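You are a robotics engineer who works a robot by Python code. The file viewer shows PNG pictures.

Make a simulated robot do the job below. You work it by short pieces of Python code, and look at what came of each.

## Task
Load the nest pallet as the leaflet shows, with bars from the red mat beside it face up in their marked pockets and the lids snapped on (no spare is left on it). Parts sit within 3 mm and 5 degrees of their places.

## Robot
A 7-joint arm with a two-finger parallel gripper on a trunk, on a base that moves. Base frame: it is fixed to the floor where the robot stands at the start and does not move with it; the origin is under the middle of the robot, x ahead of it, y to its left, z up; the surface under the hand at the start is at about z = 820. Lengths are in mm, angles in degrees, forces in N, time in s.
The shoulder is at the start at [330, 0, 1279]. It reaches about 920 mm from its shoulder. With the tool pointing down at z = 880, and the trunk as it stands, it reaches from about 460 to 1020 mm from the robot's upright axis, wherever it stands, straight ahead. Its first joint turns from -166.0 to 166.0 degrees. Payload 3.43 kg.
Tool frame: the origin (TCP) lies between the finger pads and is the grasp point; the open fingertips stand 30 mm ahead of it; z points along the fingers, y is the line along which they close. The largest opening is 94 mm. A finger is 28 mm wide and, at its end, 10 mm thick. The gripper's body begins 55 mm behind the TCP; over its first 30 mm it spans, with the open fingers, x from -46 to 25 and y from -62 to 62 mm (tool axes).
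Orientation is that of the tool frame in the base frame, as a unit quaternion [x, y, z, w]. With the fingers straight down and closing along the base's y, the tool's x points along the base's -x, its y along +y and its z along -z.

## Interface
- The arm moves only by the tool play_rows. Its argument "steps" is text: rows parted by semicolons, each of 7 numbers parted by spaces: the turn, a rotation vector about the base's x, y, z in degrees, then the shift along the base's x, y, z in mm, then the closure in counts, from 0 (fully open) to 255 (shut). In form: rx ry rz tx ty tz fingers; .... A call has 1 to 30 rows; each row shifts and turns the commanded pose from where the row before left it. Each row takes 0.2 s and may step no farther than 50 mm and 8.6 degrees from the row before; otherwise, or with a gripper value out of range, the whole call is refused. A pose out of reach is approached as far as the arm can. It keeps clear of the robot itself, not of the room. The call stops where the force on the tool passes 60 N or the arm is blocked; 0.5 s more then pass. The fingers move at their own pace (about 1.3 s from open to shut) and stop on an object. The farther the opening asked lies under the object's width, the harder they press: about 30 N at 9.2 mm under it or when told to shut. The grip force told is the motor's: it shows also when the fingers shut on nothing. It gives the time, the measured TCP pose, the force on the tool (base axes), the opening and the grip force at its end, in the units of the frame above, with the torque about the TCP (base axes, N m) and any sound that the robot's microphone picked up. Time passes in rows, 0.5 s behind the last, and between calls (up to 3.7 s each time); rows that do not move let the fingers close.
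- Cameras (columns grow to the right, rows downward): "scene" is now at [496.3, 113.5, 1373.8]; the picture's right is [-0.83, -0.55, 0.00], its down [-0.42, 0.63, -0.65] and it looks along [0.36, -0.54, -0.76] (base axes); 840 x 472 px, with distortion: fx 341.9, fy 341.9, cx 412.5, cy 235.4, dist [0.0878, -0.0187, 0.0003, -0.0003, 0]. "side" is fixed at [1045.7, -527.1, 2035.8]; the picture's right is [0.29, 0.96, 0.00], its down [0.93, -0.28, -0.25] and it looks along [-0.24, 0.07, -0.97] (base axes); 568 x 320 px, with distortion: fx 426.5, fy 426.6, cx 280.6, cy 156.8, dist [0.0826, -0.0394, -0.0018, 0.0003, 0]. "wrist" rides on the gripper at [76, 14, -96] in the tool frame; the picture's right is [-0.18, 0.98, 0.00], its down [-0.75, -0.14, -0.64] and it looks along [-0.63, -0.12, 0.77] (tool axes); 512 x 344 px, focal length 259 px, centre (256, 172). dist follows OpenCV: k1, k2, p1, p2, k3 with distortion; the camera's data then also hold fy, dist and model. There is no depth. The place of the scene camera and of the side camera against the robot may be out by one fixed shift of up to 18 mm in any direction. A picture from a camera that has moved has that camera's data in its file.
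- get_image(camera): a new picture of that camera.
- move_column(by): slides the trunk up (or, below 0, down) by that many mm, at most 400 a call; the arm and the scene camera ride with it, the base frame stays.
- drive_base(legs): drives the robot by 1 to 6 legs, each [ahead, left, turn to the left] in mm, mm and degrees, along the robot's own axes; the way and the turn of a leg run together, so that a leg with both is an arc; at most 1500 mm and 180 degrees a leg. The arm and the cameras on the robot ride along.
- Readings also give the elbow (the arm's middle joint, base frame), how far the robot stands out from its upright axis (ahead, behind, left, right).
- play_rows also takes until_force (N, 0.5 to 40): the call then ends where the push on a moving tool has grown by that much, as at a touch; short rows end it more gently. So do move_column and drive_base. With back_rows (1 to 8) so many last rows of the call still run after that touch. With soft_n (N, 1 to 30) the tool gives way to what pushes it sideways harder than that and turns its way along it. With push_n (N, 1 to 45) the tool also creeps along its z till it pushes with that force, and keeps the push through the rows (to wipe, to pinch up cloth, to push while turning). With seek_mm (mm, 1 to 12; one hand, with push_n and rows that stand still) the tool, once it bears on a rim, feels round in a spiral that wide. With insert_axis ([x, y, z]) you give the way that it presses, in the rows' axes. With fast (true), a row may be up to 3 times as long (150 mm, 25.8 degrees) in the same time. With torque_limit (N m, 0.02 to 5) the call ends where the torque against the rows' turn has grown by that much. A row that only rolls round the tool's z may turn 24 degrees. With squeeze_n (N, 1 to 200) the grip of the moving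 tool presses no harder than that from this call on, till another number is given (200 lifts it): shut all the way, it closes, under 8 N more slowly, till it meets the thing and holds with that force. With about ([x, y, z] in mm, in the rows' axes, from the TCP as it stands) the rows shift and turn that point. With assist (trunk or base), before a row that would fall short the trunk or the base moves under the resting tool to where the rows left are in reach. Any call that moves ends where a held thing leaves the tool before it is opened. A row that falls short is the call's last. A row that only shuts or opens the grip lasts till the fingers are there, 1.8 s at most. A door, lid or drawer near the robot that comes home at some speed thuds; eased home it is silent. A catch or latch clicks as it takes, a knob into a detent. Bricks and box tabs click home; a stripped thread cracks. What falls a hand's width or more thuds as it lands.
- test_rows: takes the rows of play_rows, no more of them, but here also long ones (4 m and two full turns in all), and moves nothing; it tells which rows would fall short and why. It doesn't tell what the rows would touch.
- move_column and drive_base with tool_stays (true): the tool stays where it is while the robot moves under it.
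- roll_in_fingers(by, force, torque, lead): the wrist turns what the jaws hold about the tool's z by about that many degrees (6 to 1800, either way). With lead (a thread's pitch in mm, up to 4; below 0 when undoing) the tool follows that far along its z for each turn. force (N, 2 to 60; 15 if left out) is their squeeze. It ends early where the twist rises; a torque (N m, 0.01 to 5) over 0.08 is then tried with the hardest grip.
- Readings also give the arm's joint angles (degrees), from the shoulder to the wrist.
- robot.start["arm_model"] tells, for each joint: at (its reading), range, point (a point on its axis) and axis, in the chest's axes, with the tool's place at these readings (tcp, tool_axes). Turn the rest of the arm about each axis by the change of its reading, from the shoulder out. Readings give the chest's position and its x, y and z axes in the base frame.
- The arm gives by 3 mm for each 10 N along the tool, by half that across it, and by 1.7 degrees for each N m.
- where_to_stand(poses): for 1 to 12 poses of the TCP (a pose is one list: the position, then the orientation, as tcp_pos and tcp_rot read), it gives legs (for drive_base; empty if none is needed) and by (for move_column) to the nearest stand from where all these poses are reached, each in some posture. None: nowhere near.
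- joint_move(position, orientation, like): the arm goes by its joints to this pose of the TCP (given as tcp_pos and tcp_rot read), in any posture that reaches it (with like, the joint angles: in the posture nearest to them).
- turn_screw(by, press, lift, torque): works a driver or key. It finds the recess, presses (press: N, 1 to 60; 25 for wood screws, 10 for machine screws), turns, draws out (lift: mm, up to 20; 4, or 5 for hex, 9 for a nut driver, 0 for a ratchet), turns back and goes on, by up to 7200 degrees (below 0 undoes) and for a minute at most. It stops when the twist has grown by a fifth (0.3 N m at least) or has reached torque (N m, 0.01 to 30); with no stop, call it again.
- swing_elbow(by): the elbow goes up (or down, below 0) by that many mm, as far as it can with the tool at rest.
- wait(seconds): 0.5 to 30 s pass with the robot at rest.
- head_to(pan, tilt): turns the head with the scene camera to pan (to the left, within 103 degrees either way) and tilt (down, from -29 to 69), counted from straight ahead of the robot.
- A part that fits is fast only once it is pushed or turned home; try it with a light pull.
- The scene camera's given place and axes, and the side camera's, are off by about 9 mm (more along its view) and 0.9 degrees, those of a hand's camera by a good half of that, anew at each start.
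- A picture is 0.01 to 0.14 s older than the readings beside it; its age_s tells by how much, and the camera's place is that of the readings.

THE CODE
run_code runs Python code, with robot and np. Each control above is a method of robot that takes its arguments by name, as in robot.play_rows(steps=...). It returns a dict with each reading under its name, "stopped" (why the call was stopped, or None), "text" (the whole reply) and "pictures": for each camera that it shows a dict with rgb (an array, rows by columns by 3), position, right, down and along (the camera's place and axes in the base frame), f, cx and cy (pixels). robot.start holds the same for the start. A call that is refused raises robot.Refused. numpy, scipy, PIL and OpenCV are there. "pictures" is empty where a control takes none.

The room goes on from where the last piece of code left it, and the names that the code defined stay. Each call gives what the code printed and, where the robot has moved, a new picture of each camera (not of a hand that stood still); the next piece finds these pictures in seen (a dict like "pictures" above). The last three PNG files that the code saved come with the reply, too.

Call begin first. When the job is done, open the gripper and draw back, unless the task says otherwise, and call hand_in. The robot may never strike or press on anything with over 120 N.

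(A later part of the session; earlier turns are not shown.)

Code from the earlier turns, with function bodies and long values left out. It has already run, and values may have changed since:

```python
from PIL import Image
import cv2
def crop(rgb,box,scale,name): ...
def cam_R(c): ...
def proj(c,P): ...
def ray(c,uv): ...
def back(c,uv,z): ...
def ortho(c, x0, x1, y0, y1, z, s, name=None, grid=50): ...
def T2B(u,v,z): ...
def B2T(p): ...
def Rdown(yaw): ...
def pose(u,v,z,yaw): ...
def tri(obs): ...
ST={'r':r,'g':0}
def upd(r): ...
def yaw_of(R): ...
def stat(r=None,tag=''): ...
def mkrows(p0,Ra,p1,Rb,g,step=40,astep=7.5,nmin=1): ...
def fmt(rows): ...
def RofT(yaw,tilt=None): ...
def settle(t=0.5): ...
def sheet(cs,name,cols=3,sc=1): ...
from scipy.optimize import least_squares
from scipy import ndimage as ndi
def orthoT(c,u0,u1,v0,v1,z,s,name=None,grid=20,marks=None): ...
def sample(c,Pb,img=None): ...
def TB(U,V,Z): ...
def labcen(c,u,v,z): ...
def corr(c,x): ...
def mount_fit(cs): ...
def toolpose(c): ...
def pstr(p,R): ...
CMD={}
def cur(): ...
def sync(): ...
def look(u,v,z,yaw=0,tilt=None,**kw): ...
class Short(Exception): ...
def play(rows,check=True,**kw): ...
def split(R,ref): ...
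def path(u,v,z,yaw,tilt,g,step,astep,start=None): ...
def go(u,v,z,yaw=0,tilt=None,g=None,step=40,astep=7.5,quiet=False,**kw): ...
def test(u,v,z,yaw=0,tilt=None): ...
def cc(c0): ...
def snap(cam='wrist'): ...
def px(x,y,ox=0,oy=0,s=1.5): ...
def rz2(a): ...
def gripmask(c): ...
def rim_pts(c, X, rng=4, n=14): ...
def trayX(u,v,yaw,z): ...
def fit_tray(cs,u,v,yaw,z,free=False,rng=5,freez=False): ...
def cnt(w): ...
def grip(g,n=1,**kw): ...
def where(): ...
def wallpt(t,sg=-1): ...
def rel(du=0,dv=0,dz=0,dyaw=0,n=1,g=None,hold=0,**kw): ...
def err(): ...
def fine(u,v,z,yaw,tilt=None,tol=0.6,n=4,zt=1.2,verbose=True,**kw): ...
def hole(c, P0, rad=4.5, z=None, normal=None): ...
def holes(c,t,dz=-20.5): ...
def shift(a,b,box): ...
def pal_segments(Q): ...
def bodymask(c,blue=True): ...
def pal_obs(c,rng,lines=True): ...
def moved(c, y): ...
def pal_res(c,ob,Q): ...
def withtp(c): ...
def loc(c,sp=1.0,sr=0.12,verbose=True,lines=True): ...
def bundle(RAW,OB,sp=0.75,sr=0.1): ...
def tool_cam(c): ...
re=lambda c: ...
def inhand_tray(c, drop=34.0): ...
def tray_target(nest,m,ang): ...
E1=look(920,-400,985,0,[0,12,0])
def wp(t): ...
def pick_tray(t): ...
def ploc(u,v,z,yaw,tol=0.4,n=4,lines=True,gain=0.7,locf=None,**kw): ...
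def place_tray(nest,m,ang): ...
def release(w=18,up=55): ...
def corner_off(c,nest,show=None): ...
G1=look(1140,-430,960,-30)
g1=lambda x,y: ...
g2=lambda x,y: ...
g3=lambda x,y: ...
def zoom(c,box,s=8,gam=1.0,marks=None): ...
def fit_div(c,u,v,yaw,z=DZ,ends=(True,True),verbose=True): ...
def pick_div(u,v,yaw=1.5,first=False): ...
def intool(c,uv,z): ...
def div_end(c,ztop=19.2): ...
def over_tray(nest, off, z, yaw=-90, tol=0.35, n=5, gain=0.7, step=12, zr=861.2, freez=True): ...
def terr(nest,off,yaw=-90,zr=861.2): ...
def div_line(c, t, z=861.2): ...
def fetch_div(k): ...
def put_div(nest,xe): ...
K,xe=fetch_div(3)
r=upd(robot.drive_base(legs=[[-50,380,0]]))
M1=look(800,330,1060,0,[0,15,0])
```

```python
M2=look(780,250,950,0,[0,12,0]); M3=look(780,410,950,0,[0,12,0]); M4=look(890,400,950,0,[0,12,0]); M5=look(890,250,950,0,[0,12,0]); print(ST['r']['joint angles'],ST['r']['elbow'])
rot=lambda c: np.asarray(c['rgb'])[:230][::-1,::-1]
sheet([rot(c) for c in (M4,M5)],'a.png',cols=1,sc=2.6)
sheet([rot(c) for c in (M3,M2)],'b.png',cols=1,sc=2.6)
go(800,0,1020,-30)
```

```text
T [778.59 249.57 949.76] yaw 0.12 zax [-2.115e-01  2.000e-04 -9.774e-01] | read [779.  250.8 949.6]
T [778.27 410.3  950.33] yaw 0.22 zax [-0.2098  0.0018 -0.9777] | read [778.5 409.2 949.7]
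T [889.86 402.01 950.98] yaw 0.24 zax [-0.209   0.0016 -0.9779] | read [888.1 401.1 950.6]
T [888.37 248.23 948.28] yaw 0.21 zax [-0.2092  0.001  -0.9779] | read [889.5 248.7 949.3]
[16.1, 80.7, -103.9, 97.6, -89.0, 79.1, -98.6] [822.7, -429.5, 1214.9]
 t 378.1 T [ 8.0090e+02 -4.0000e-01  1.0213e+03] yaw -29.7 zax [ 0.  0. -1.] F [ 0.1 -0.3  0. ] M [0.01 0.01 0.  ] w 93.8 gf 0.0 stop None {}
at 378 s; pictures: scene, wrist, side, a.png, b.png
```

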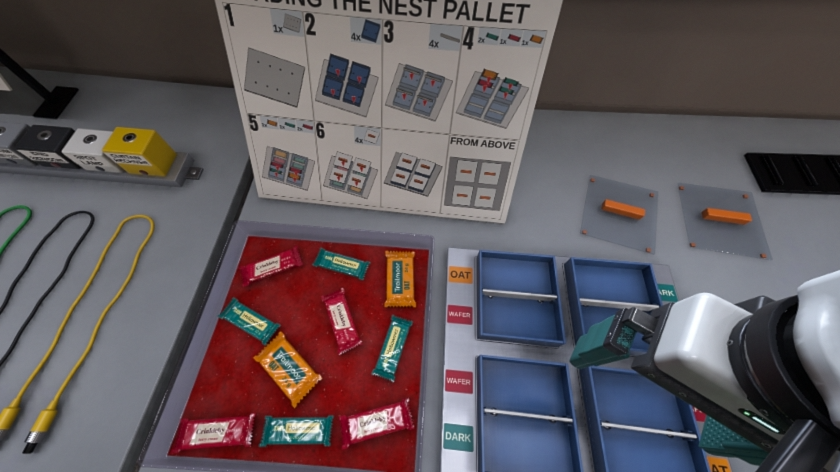

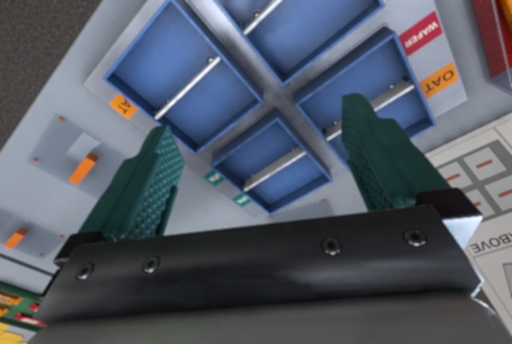

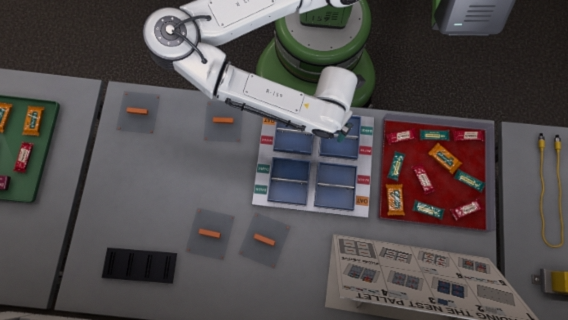

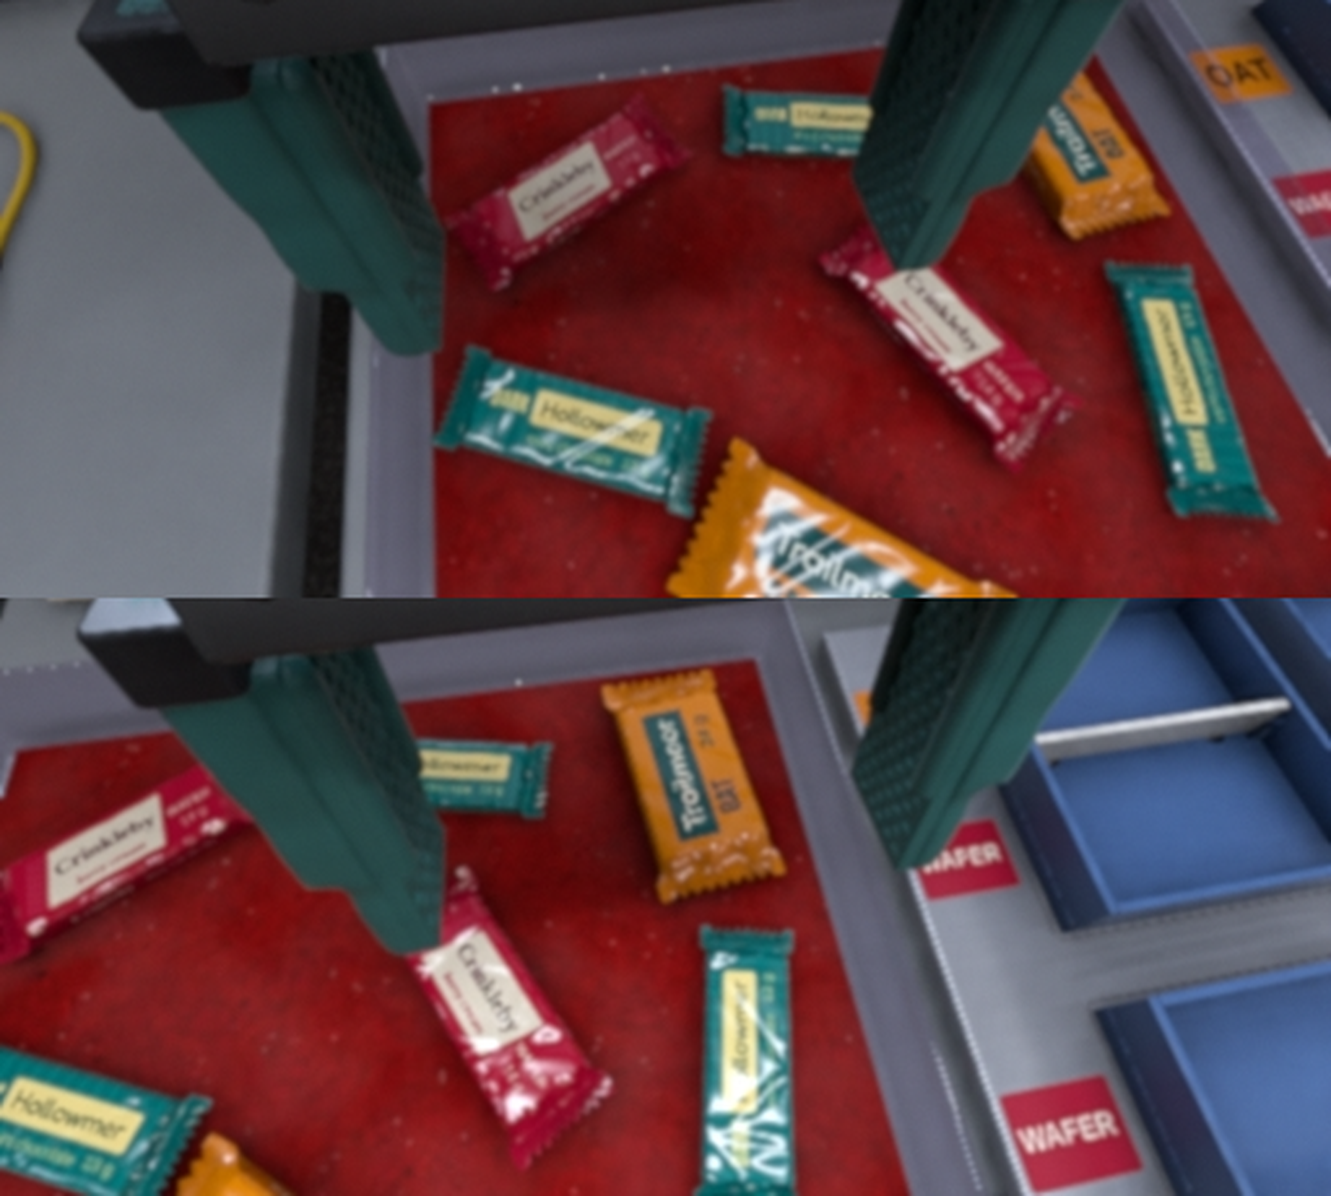

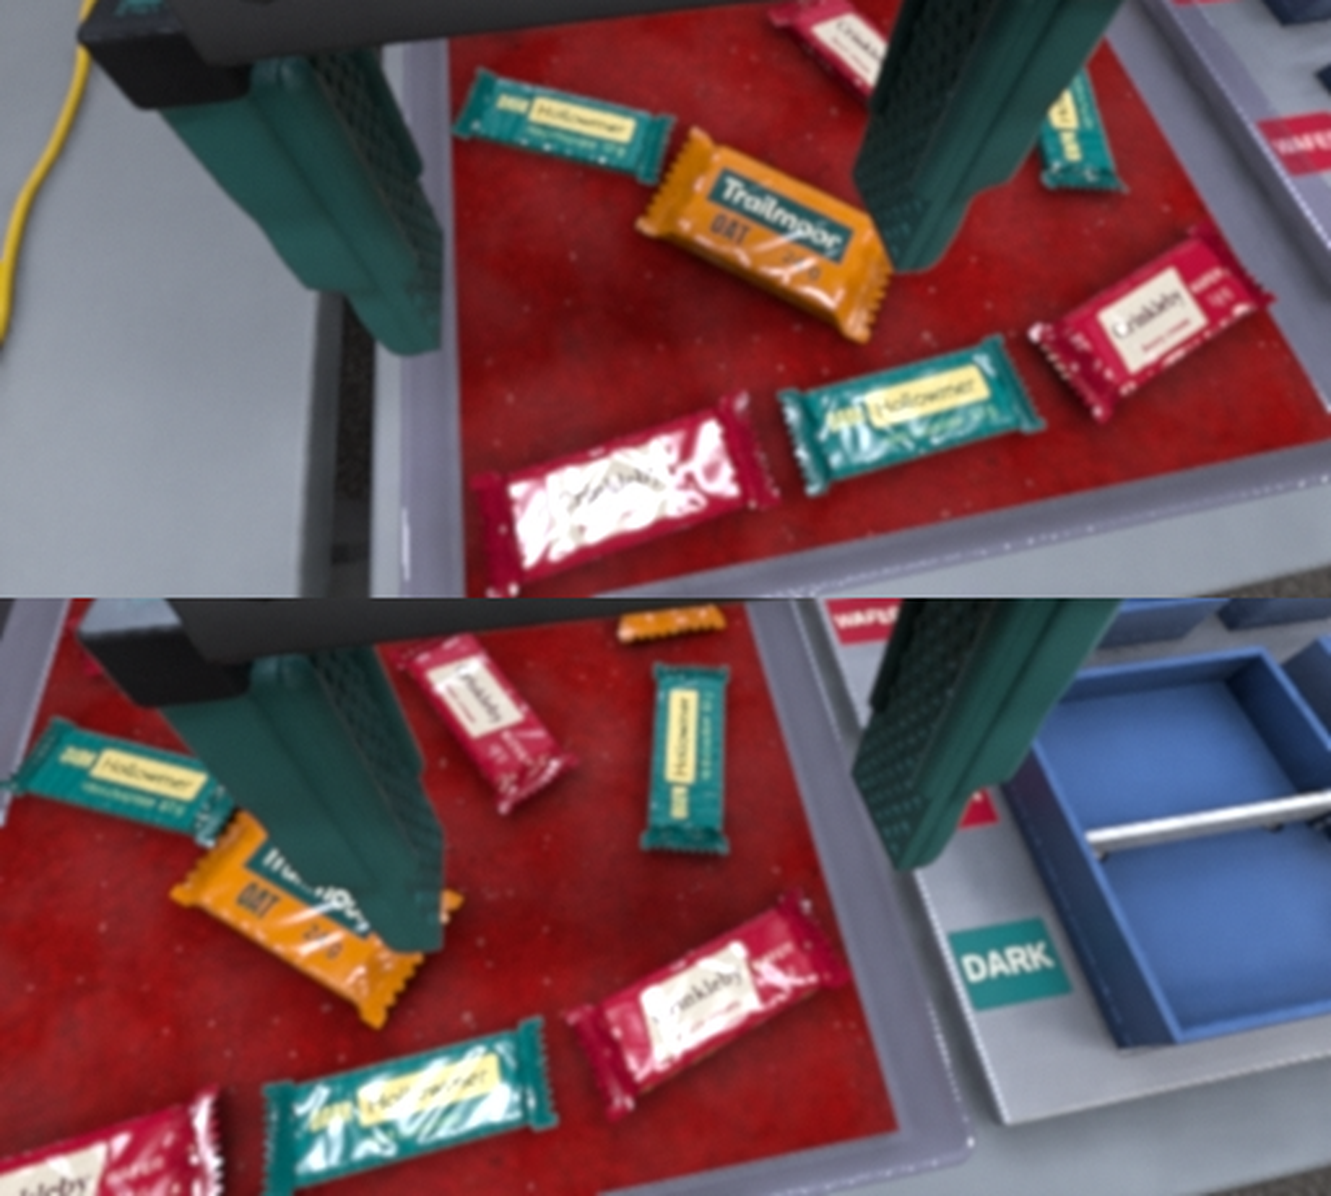

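```python
def q(c,x,y,half): # pixel in the turned 2.6x sheet -> raw pixel
    yy=(y-(598 if half else 0)+.5)/2.6-.5; xx=(x+.5)/2.6-.5; return (c,(511-xx,229-yy))
for nm,obs in dict(matFR=[q(M5,757,659,1),(M1,(198,225.5))],matNR=[q(M2,899,1130,1),(M1,(135,33.5))],matFL=[q(M4,431,102,0),q(M5,17,749,1)],fenceNR=[q(M2,972,1160,1),(M1,(110.5,27))]).items():
    X,e=tri(obs); print(nm,B2T(X).round(1),e)
def zscan(cs,u,v,yaw,la,lb,zs):
    out=[]
    A,B=np.meshgrid(np.arange(-la,la,0.5),np.arange(-lb,lb,0.5),indexing='ij')
    for z in zs:
        ims=[sample(c,trayX(u,v,yaw,z)(A,B)).mean(2) for c in cs]; ims=[(i-i.mean())/i.std() for i in ims]
        out.append(np.mean(ims[0]*ims[1]))
    return zs[int(np.nanargmax(out))],round(float(np.nanmax(out)),2)
ims=[orthoT(c,680,1030,150,510,832,2.0,grid=20) for c in (M1,M2,M3,M4,M5)]
sheet([ims[0],ims[1],ims[3],ims[4]],'a.png',cols=2)
```

```text
matFR [1003.   179.8  812.2] [array([0.1, 0.3]), array([-0.1, -0.2])]
matNR [702.  177.6 807.3] [array([ 0. , -0.8]), array([-0. ,  0.5])]
matFL [995.4 475.5 825.6] [array([-0.1, -0.9]), array([0.2, 0.9])]
fenceNR [699.3 184.  873.3] [array([0.1, 0.5]), array([-0.1, -0.3])]
at 378 s; pictures: a.png
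```

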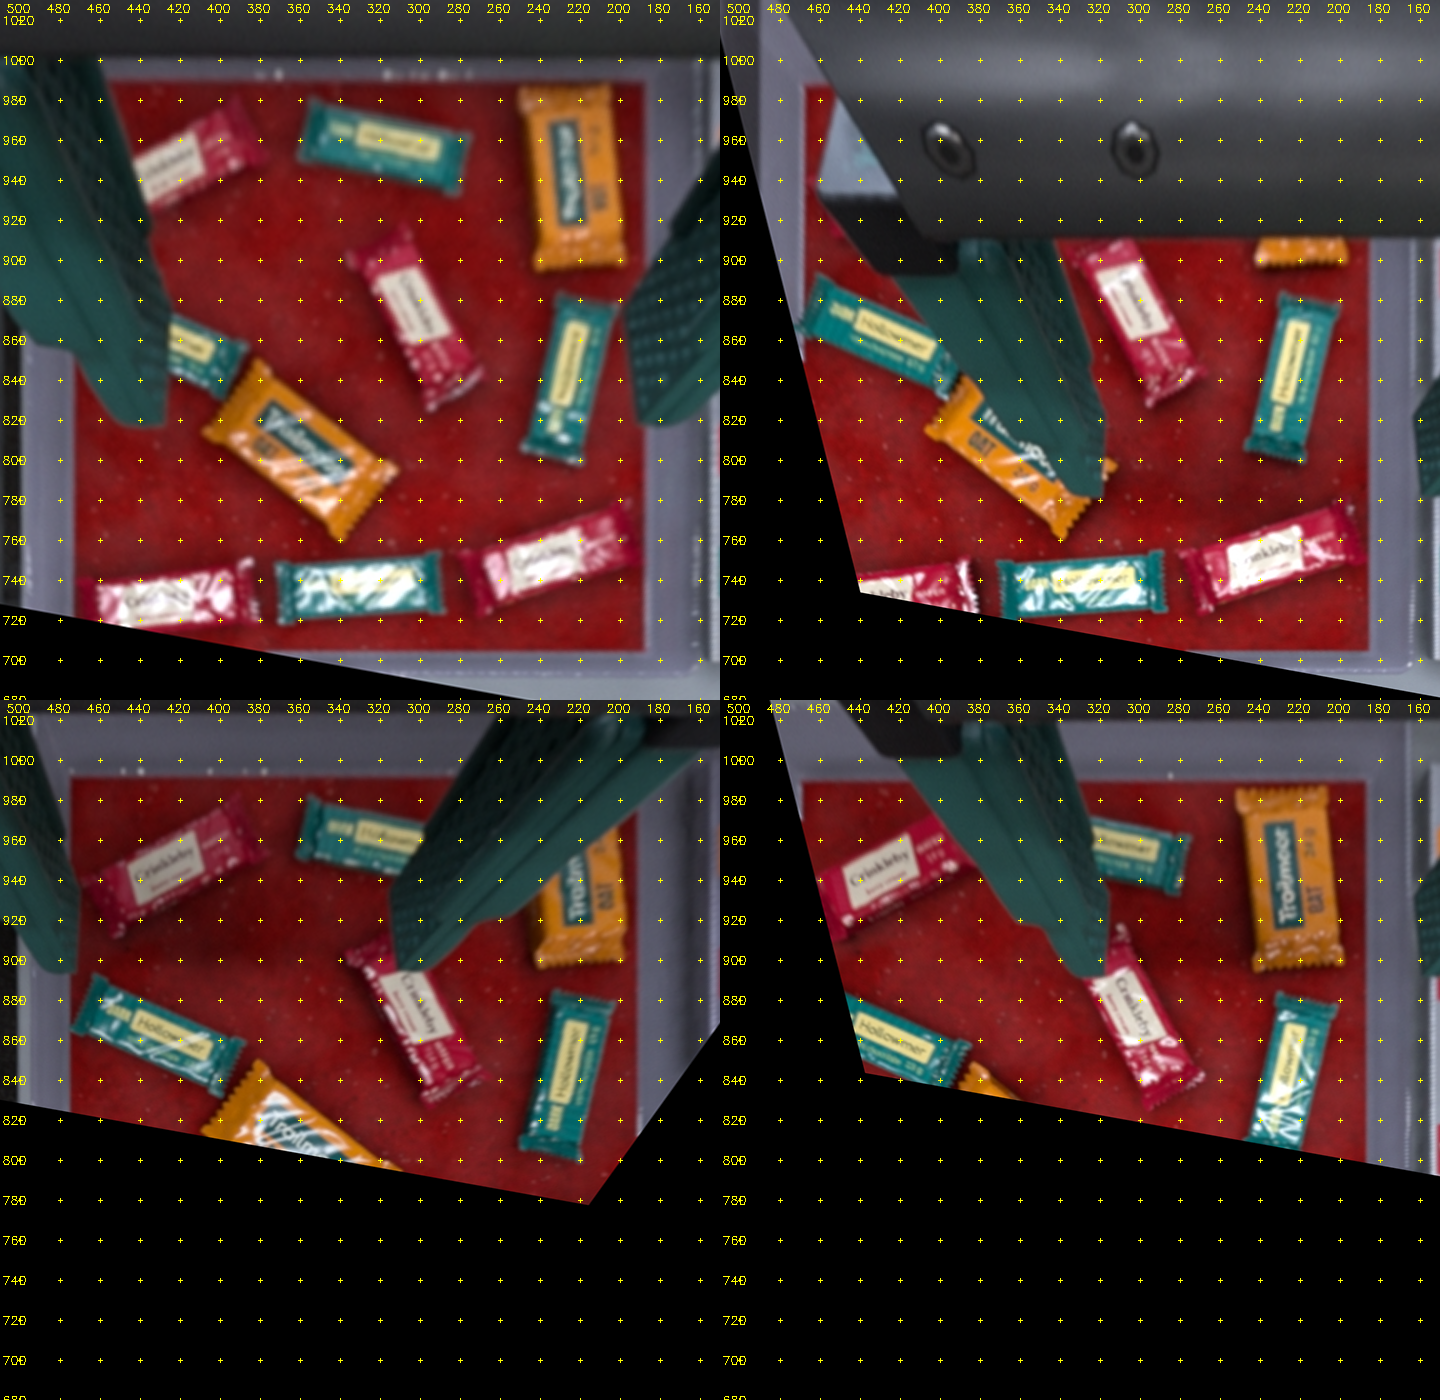

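```python
def plane_view(c,x,y0,y1,z0,z1,s=10,gam=0.6):
    tc=tool_cam(re(c)); Z,Y=np.meshgrid(np.arange(z0,z1,1/s),np.arange(y0,y1,1/s),indexing='ij')
    im=np.nan_to_num(sample(tc,np.stack([np.full_like(Y,x),Y,Z],-1))); im=((im/255).clip(0,1)**gam*255).astype(np.uint8).copy()
    for z in range(int(z0),int(z1),5):
        cv2.putText(im,str(z),(2,int((z-z0)*s)+4),0,0.4,(255,255,0),1)
        for y in range(int(y0),int(y1),5): cv2.circle(im,(int((y-y0)*s),int((z-z0)*s)),1,(255,255,0),-1)
    for y in range(int(y0),int(y1),5): cv2.putText(im,str(y),(int((y-y0)*s)-8,12),0,0.4,(255,255,0),1)
    return im
sheet([plane_view(E1,14,-40,40,-45,40,9),plane_view(G1,14,0,80,-45,40,9)],'a.png',cols=2)
zs=np.arange(820,850,0.5)
print('mat',zscan([M2,M3],800,270,0,25,18,zs),zscan([M4,M5],900,355,0,18,10,zs))
print('green',zscan([M4,M5],842,225,-10,28,10,zs),zscan([M2,M4],842,225,-10,28,10,zs),zscan([M3,M5],862,425,65,18,8,zs))
print('red',zscan([M2,M3],750,235,-72,25,10,zs),zscan([M4,M5],945,422,-65,20,10,zs),zscan([M2,M4],875,302,28,15,10,zs))
print('oat',zscan([M4,M5],925,222,4,12,12,zs),zscan([M1,M5],940,225,4,25,14,zs),zscan([M1,M3],808,358,55,25,14,zs))
ims=[orthoT(c,820,1020,140,260,873,3.5,grid=20) for c in (M1,M4,M5)]
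sheet(ims,'b.png',cols=3)
```

```text
mat (np.float64(824.0), 0.13) (np.float64(836.0), 0.47)
green (np.float64(849.0), 0.58) (np.float64(830.5), 0.97) (np.float64(825.0), -0.21)
red (np.float64(835.0), 0.83) (np.float64(834.5), 0.76) (np.float64(834.5), 0.73)
oat (np.float64(839.0), 0.74) (np.float64(842.5), 0.85) (np.float64(840.0), 0.62)
at 378 s; pictures: a.png, b.png
```

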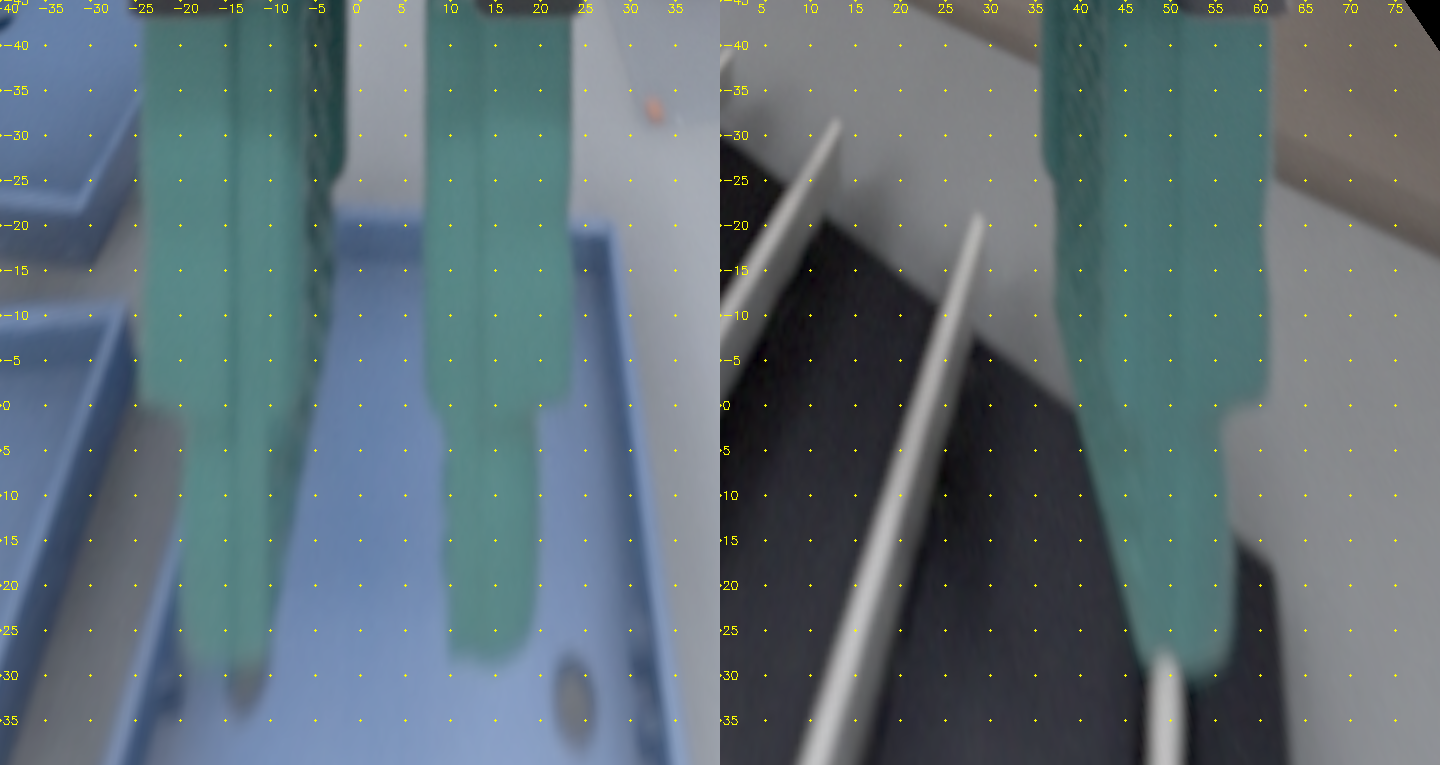

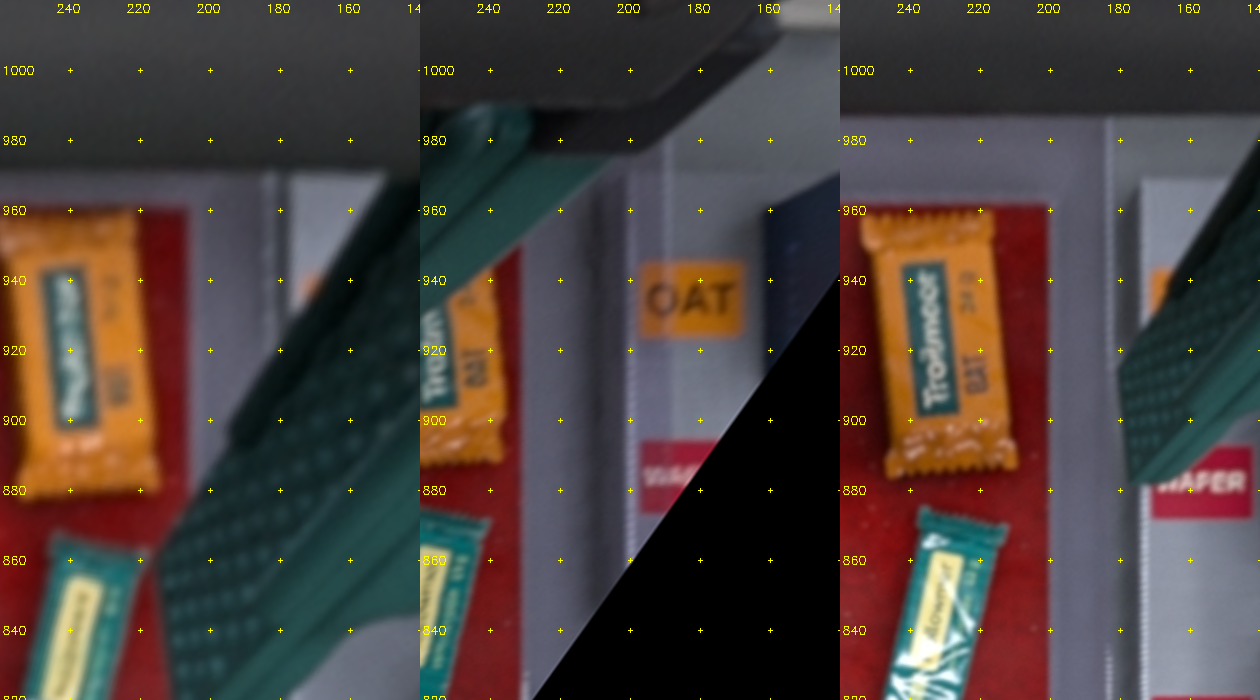

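```python
BT=dict(G=dict(top=831,L=84,W=30),R=dict(top=834.5,L=86,W=34),O=dict(top=839.5,L=92,W=46)); MZ=824
def barmask(im,kind):
    r_,g_,b_=[im[...,k] for k in range(3)]; s_=r_+g_+b_+1e-3
    if kind=='G': return (g_/s_>0.27)
    if kind=='O': return (g_/s_>0.24)
    return (b_/s_>0.175)
def local_view(c,u,v,yaw,z,la=56,lb=34,s=4):
    A,B=np.meshgrid(np.arange(-la,la+.01,1/s),np.arange(-lb,lb+.01,1/s),indexing='xy')
    return sample(c,trayX(u,v,yaw,z)(A,-B)),A,-B
def fit_bar(c,kind,u,v,yaw,z=None,show=None):
    z=(BT[kind]['top']+MZ)/2 if z is None else z; x=np.array([u,v,yaw],float)
    for it in range(3):
        im,A,B=local_view(c,*x,z); m=barmask(np.nan_to_num(cv2.GaussianBlur(im.astype(np.float32),(0,0),1.5)),kind)&(abs(A)<BT[kind]['L']/2+(5 if it==0 else 3))&(abs(B)<BT[kind]['W']/2+5)
        m=ndi.binary_opening(ndi.binary_fill_holes(ndi.binary_closing(m,np.ones((5,5)))),np.ones((7,7))); l,n=ndi.label(m); m=l==np.argmax(np.bincount(l.ravel())[1:])+1
        cols=[j for j in range(m.shape[1]) if abs(A[0,j])<28 and m[:,j].any()]; hi=np.array([B[m[:,j],j].max() for j in cols]); lo=np.array([B[m[:,j],j].min() for j in cols])
        b=least_squares(lambda b:b[0]+b[1]*A[0,cols]-(hi+lo)/2,[0,0],loss='soft_l1',f_scale=0.4).x
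        rows=[i for i in range(m.shape[0]) if abs(B[i,0]-b[0])<10 and m[i].any()]; e1=np.median([A[i,m[i]].max() for i in rows]); e0=np.median([A[i,m[i]].min() for i in rows])
        if it<2: x[:2]+=rz2(x[2])@[(e0+e1)/2,b[0]]; x[2]+=np.degrees(b[1])
    out=np.nan_to_num(im).astype(np.uint8).copy(); cs,_=cv2.findContours(m.astype(np.uint8),cv2.RETR_EXTERNAL,cv2.CHAIN_APPROX_NONE); cv2.drawContours(out,cs,-1,(255,255,0),1)
    cv2.drawMarker(out,(out.shape[1]//2,out.shape[0]//2),(0,0,255),cv2.MARKER_CROSS,15,2)
    print(kind,x.round(1),'L %.1f W %.1f'%(e1-e0,np.median(hi-lo))); return x,out
BAR={}; ims=[]
for nm,c,g in [('G1',M5,(842,225,-10)),('G1',M2,(842,225,-10)),('G2',M1,(957,318,-101)),('G3',M4,(862,431,-115)),('G4',M2,(736,330,-87)),('R1',M2,(871,303,-152)),('R1',M1,(871,303,-152)),('R2',M2,(750,235,-73)),('R3',M4,(945,422,-63)),('O1',M5,(942,225,4.5)),('O2',M1,(805,360,-125)),('O2',M3,(805,360,-125))]:
    print(nm,end=' '); x,o=fit_bar(c,nm[0],*g); BAR.setdefault(nm,[]).append(x); ims.append(o)
sheet(ims,'a.png')
```

```text
G1 G [845.1 223.9 -13.1] L 75.0 W 28.5
G1 G [843.3 223.3 -12.9] L 83.0 W 29.2
G2 G [ 959.7  318.  -102. ] L 84.5 W 31.2
G3 G [ 862.9  431.5 -113.9] L 84.0 W 28.5
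G4 G [737.3 330.5 -85.9] L 84.0 W 28.5
R1 R [ 875.8  301.4 -151.8] L 91.0 W 31.2
R1 R [ 871.   299.5 -151.5] L 91.5 W 31.5
R2 R [750.7 232.2 -66.7] L 91.2 W 36.5
R3 R [948.8 422.2 -60.7] L 88.0 W 32.5
O1 O [944.8 224.8   6. ] L 97.2 W 43.5
O2 O [ 807.2  362.6 -128. ] L 97.0 W 43.8
O2 O [ 808.7  362.2 -127.8] L 97.0 W 45.8
at 378 s; pictures: a.png
```

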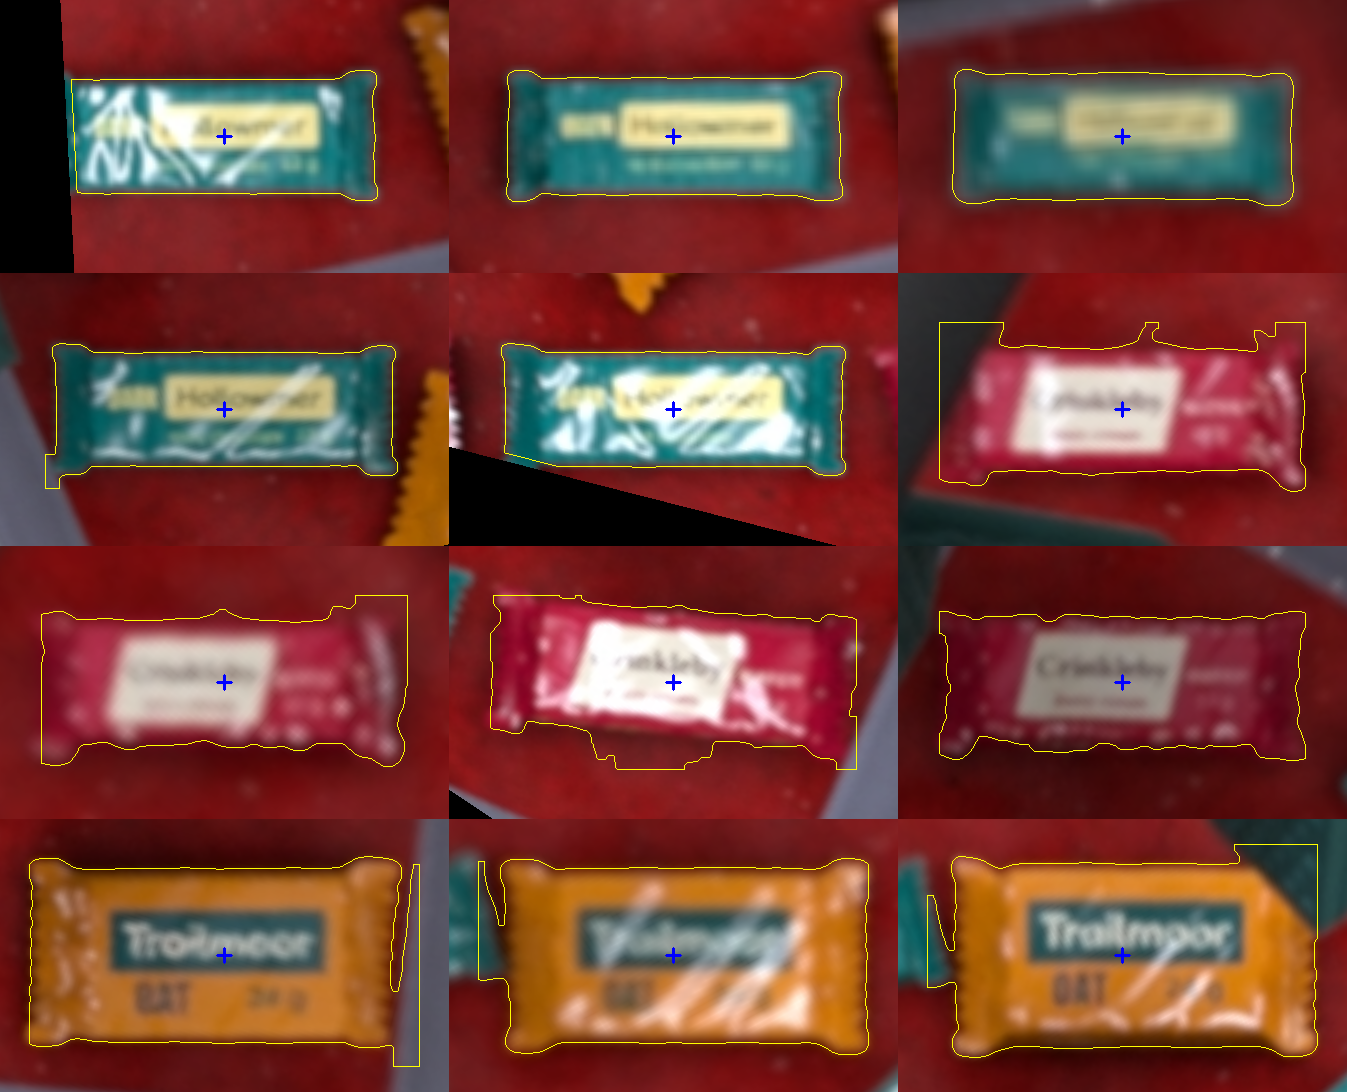

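```python
def barmask(im,kind):
    r_,g_,b_=[im[...,k] for k in range(3)]; s_=r_+g_+b_+1e-3
    if kind=='G': return ((g_/s_>0.33)&(r_<g_*1.1)&(b_<g_*1.12))|(s_>560)
    if kind=='O': return ((g_/s_>0.25)&(b_/s_<0.2))|(s_>560)
    return ((b_-g_)/s_>0.055)&(r_>g_*1.5)|((s_>330)&(r_>b_)&(g_/s_>0.22))
BT=dict(G=dict(top=831,L=82,W=30,w=27),R=dict(top=834.5,L=86,W=34,w=30),O=dict(top=839.5,L=91,W=46,w=42))
def hover_bar(kind,g,opening):
    u,v,yaw=g
    go(u,v,940,yaw,g=cnt(60),quiet=True); go(u,v,905,yaw,step=20,quiet=True); settle(); print(ST['r']['joint angles'],ST['r']['elbow'])
    c=snap(); x,o=fit_bar(c,kind,u,v,yaw); p,R=toolpose(c)
    Image.fromarray(o).resize((o.shape[1]*2,o.shape[0]*2)).save('a.png')
    d=x[:2]-B2T(p)[:2]; dy=x[2]-split(R,yaw)[0]; print('rel',d.round(2),round(dy,2),'z',round(p[2],2),round(CMD['p'][2],2))
    return c,x,d,dy
c,x,d,dy=hover_bar('G',(843.3,223.5,-13),40)
```

```text
[17.4, 79.7, -108.9, 112.6, -107.3, 77.1, -67.9] [816.9, -440.3, 1196.7]
G [844.  226.1 -13. ] L 80.5 W 27.0
rel [-0.7  -0.08] -0.02 z 906.45 905.0
at 381 s; pictures: scene, wrist, side, a.png
```

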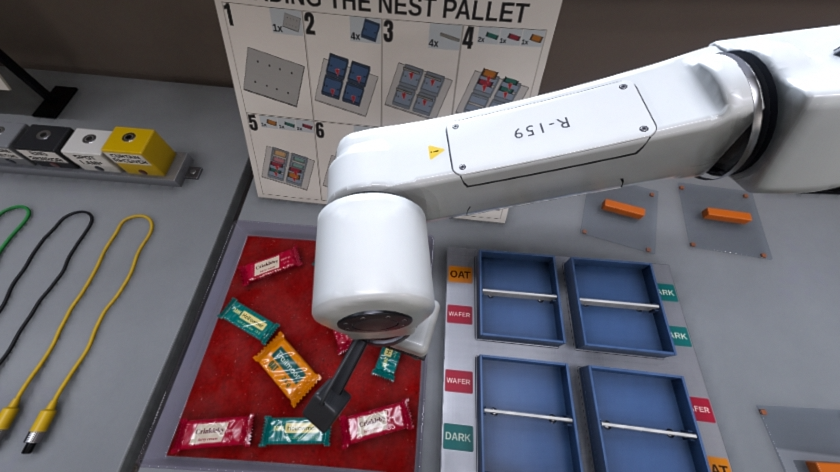

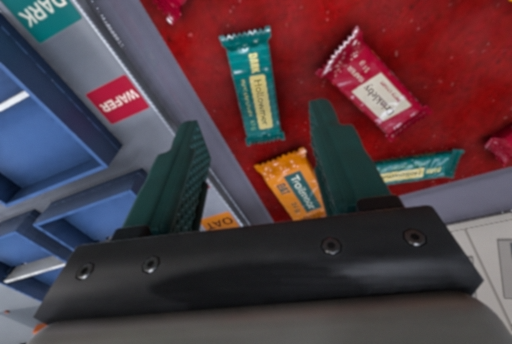

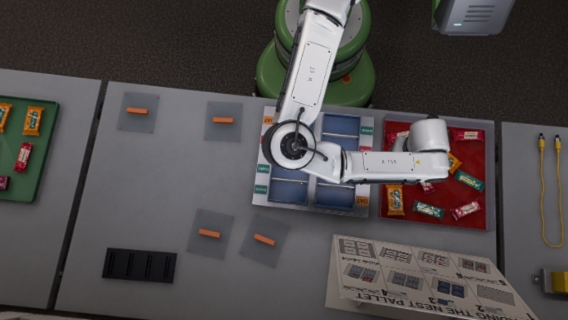

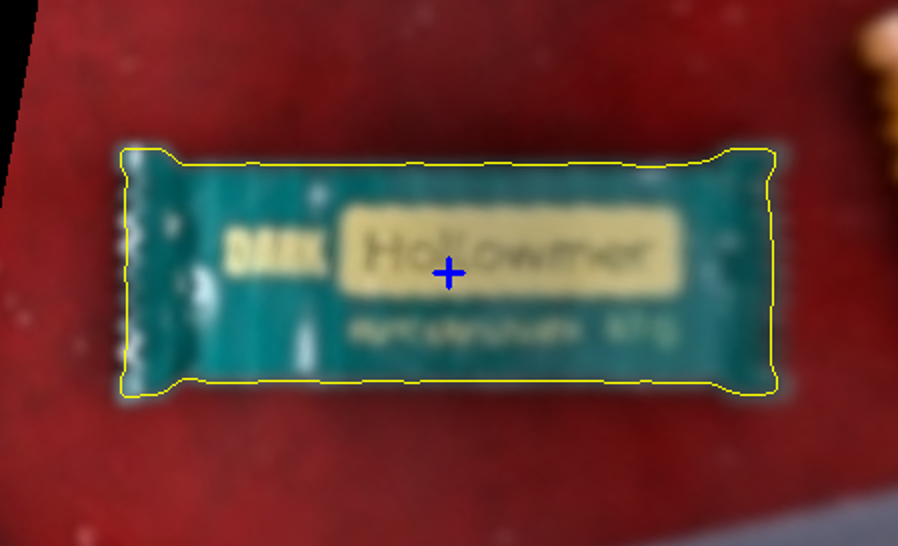

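```python
rel(d[0],d[1],0,dy,g=cnt(38)); grip(cnt(38)); stat()
r=rel(dz=-40,n=4,until_force=4); stat(); assert not r['stopped']
r=rel(dz=-16,n=10,until_force=3); stat(); c=snap(); print(pstr(*toolpose(c))); print(r['text'])
crop(c['rgb'],(130,0,400,230),4,'a.png')
```

```text
t 382.6 T [842.6 224.5 905.9] yaw -12.9 zax [ 0.002  0.    -1.   ] F [-0.4  0.1 -0.7] M [-0.02  0.01  0.  ] w 38.0 gf 0.1 stop None {}
 t 384.7 T [842.1 223.  866.2] yaw -12.9 zax [ 0.002  0.    -1.   ] F [ 0.1  0.9 -0.2] M [0.02 0.03 0.01] w 38.0 gf 0.1 stop None {}
 t 386.9 T [841.5 223.8 854.9] yaw -12.9 zax [ 0.002  0.    -1.   ] F [-0.1 -0.1  1.4] M [-0.02  0.03  0.02] w 37.9 gf 0.2 stop stopped in row 8: the force on the tool changed by as much as was asked; the commanded pose now lies on the row's line, as far along as the tool got {}
T [841.74 224.16 856.28] yaw -13.00 zax [ 0.0017  0.0012 -1.    ]
time_s: 386.9
tcp_pos: [862.0, -122.8, 854.9]
tcp_rot: [0.308, 0.951, 0.0, 0.001]
wrist_force: [-0.1, -0.1, 1.4]
wrist_torque: [-0.01, 0.04, 0.02]
gripper_width: 37.9
grasp_force: 0.2
joint angles: [16.7, 75.7, -113.6, 108.5, -112.0, 73.2, -68.7]
elbow: [810.1, -430.8, 1171.1]
joints allow a turn about the tool's z of: [270.0, -110.0]
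trunk travel left (down, up): [-471.0, 139.0]
robot x, y, heading: [212.1, -104.0, -22.9]
stands out: [762.0, 450.0, 344.0, 342.0]
chest position: [516.5, -230.2, 1275.8]
chest axes: [[0.9222, -0.3867, -0.0002], [0.3867, 0.9222, 0.0], [0.0002, 0.0, 1.0]]
head pan, tilt: [5.0, 62.1]
stopped in row 8: the force on the tool changed by as much as was asked; the commanded pose now lies on the row's line, as far along as the tool got
at 387 s; pictures: scene, wrist, side, a.png
```

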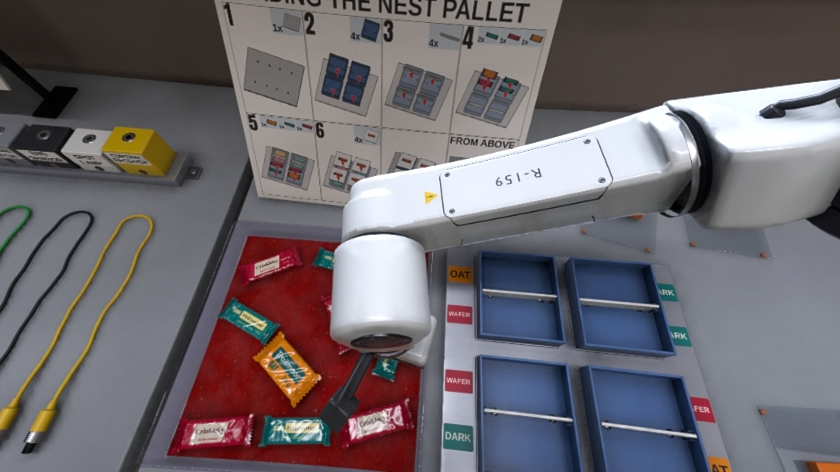

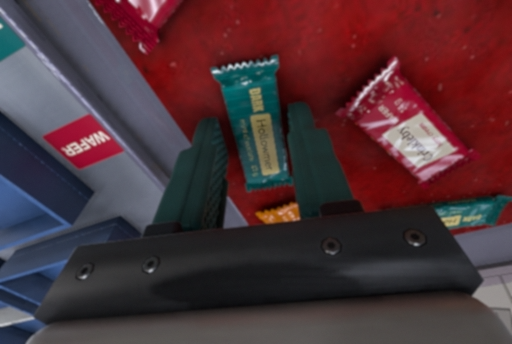

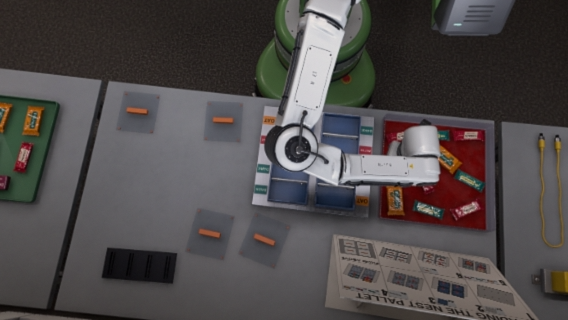

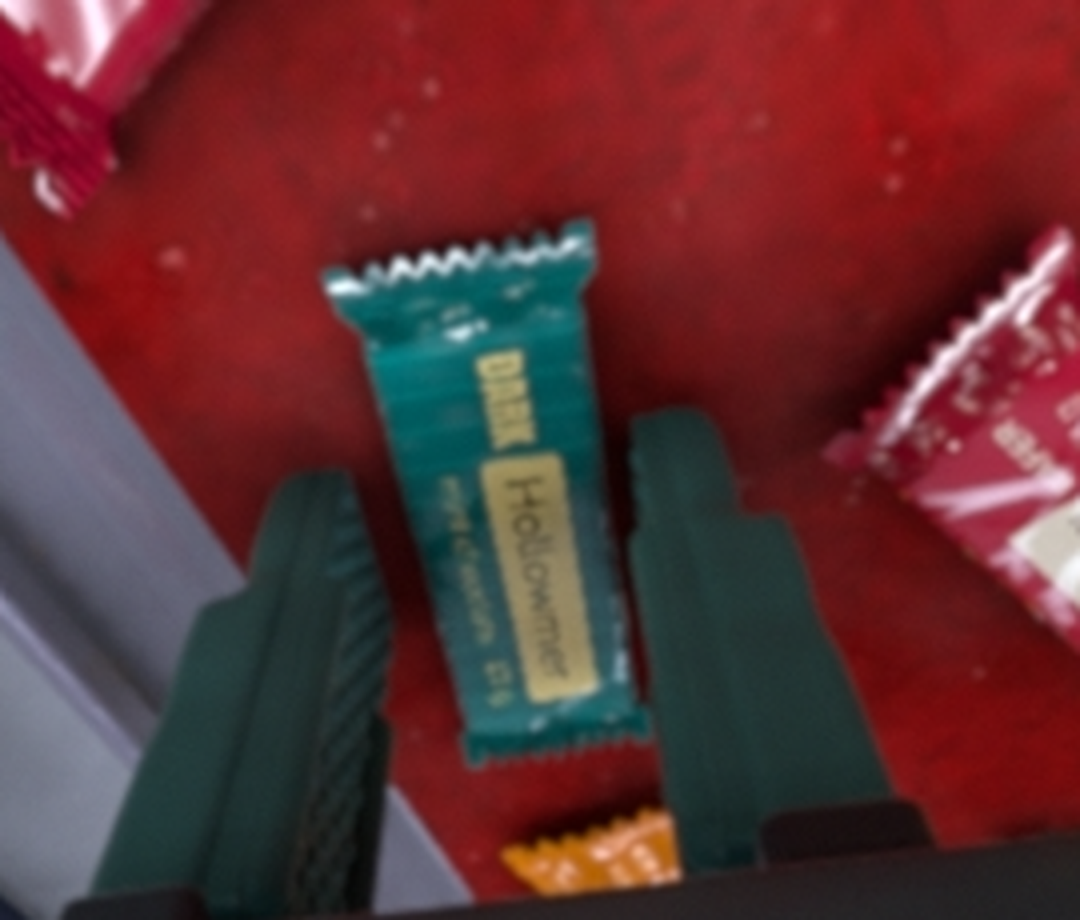

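```python
def tool_view(c,z,s=6,lx=60,ly=35,marks=None):
    tc=tool_cam(re(c)); X,Y=np.meshgrid(np.arange(-lx,lx+.01,1/s),np.arange(-ly,ly+.01,1/s),indexing='xy')
    im=np.nan_to_num(sample(tc,np.stack([X,Y,np.full_like(X,z)],-1))); im=((im/255).clip(0,1)**0.7*255).astype(np.uint8).copy()
    for x_ in range(-lx,lx+1,5):
        if x_%10==0: cv2.putText(im,str(x_),(int((x_+lx)*s)-10,12),0,0.4,(255,255,0),1)
        for y_ in range(-ly,ly+1,5): cv2.circle(im,(int((x_+lx)*s),int((y_+ly)*s)),2 if x_==0 or y_==0 else 1,(255,255,0),-1)
    for y_ in range(-30,31,10): cv2.putText(im,str(y_),(2,int((y_+ly)*s)+4),0,0.4,(255,255,0),1)
    return im
c0=c
rel(dz=2.0,hold=1); c1=snap(); stat()
grip(255,squeeze_n=8); settle(); stat(); c2=snap()
r=rel(dz=10,n=3); rel(dz=55,n=3); settle(); stat(); c3=snap()
sheet([tool_view(c0,27),tool_view(c1,28.5),tool_view(c2,28.5),tool_view(c3,28.5)],'a.png',cols=2)
```

```text
t 388.2 T [841.7 223.8 858.4] yaw -12.9 zax [ 0.002  0.    -1.   ] F [-0.1  0.4  0.4] M [-0.02 -0.04  0.02] w 38.0 gf 0.0 stop None {}
 t 390.1 T [841.4 223.9 858.2] yaw -12.9 zax [ 0.002  0.    -1.   ] F [-0.3 -0.   1.2] M [ 0.02 -0.01  0.02] w 26.2 gf 8.5 stop None {}
 t 392.6 T [840.7 222.7 921.6] yaw -12.9 zax [ 0.002  0.    -1.   ] F [0.5 0.2 0.1] M [-0.01 -0.   -0.01] w 26.2 gf 8.2 stop None {}
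at 393 s; pictures: scene, wrist, side, a.png
```

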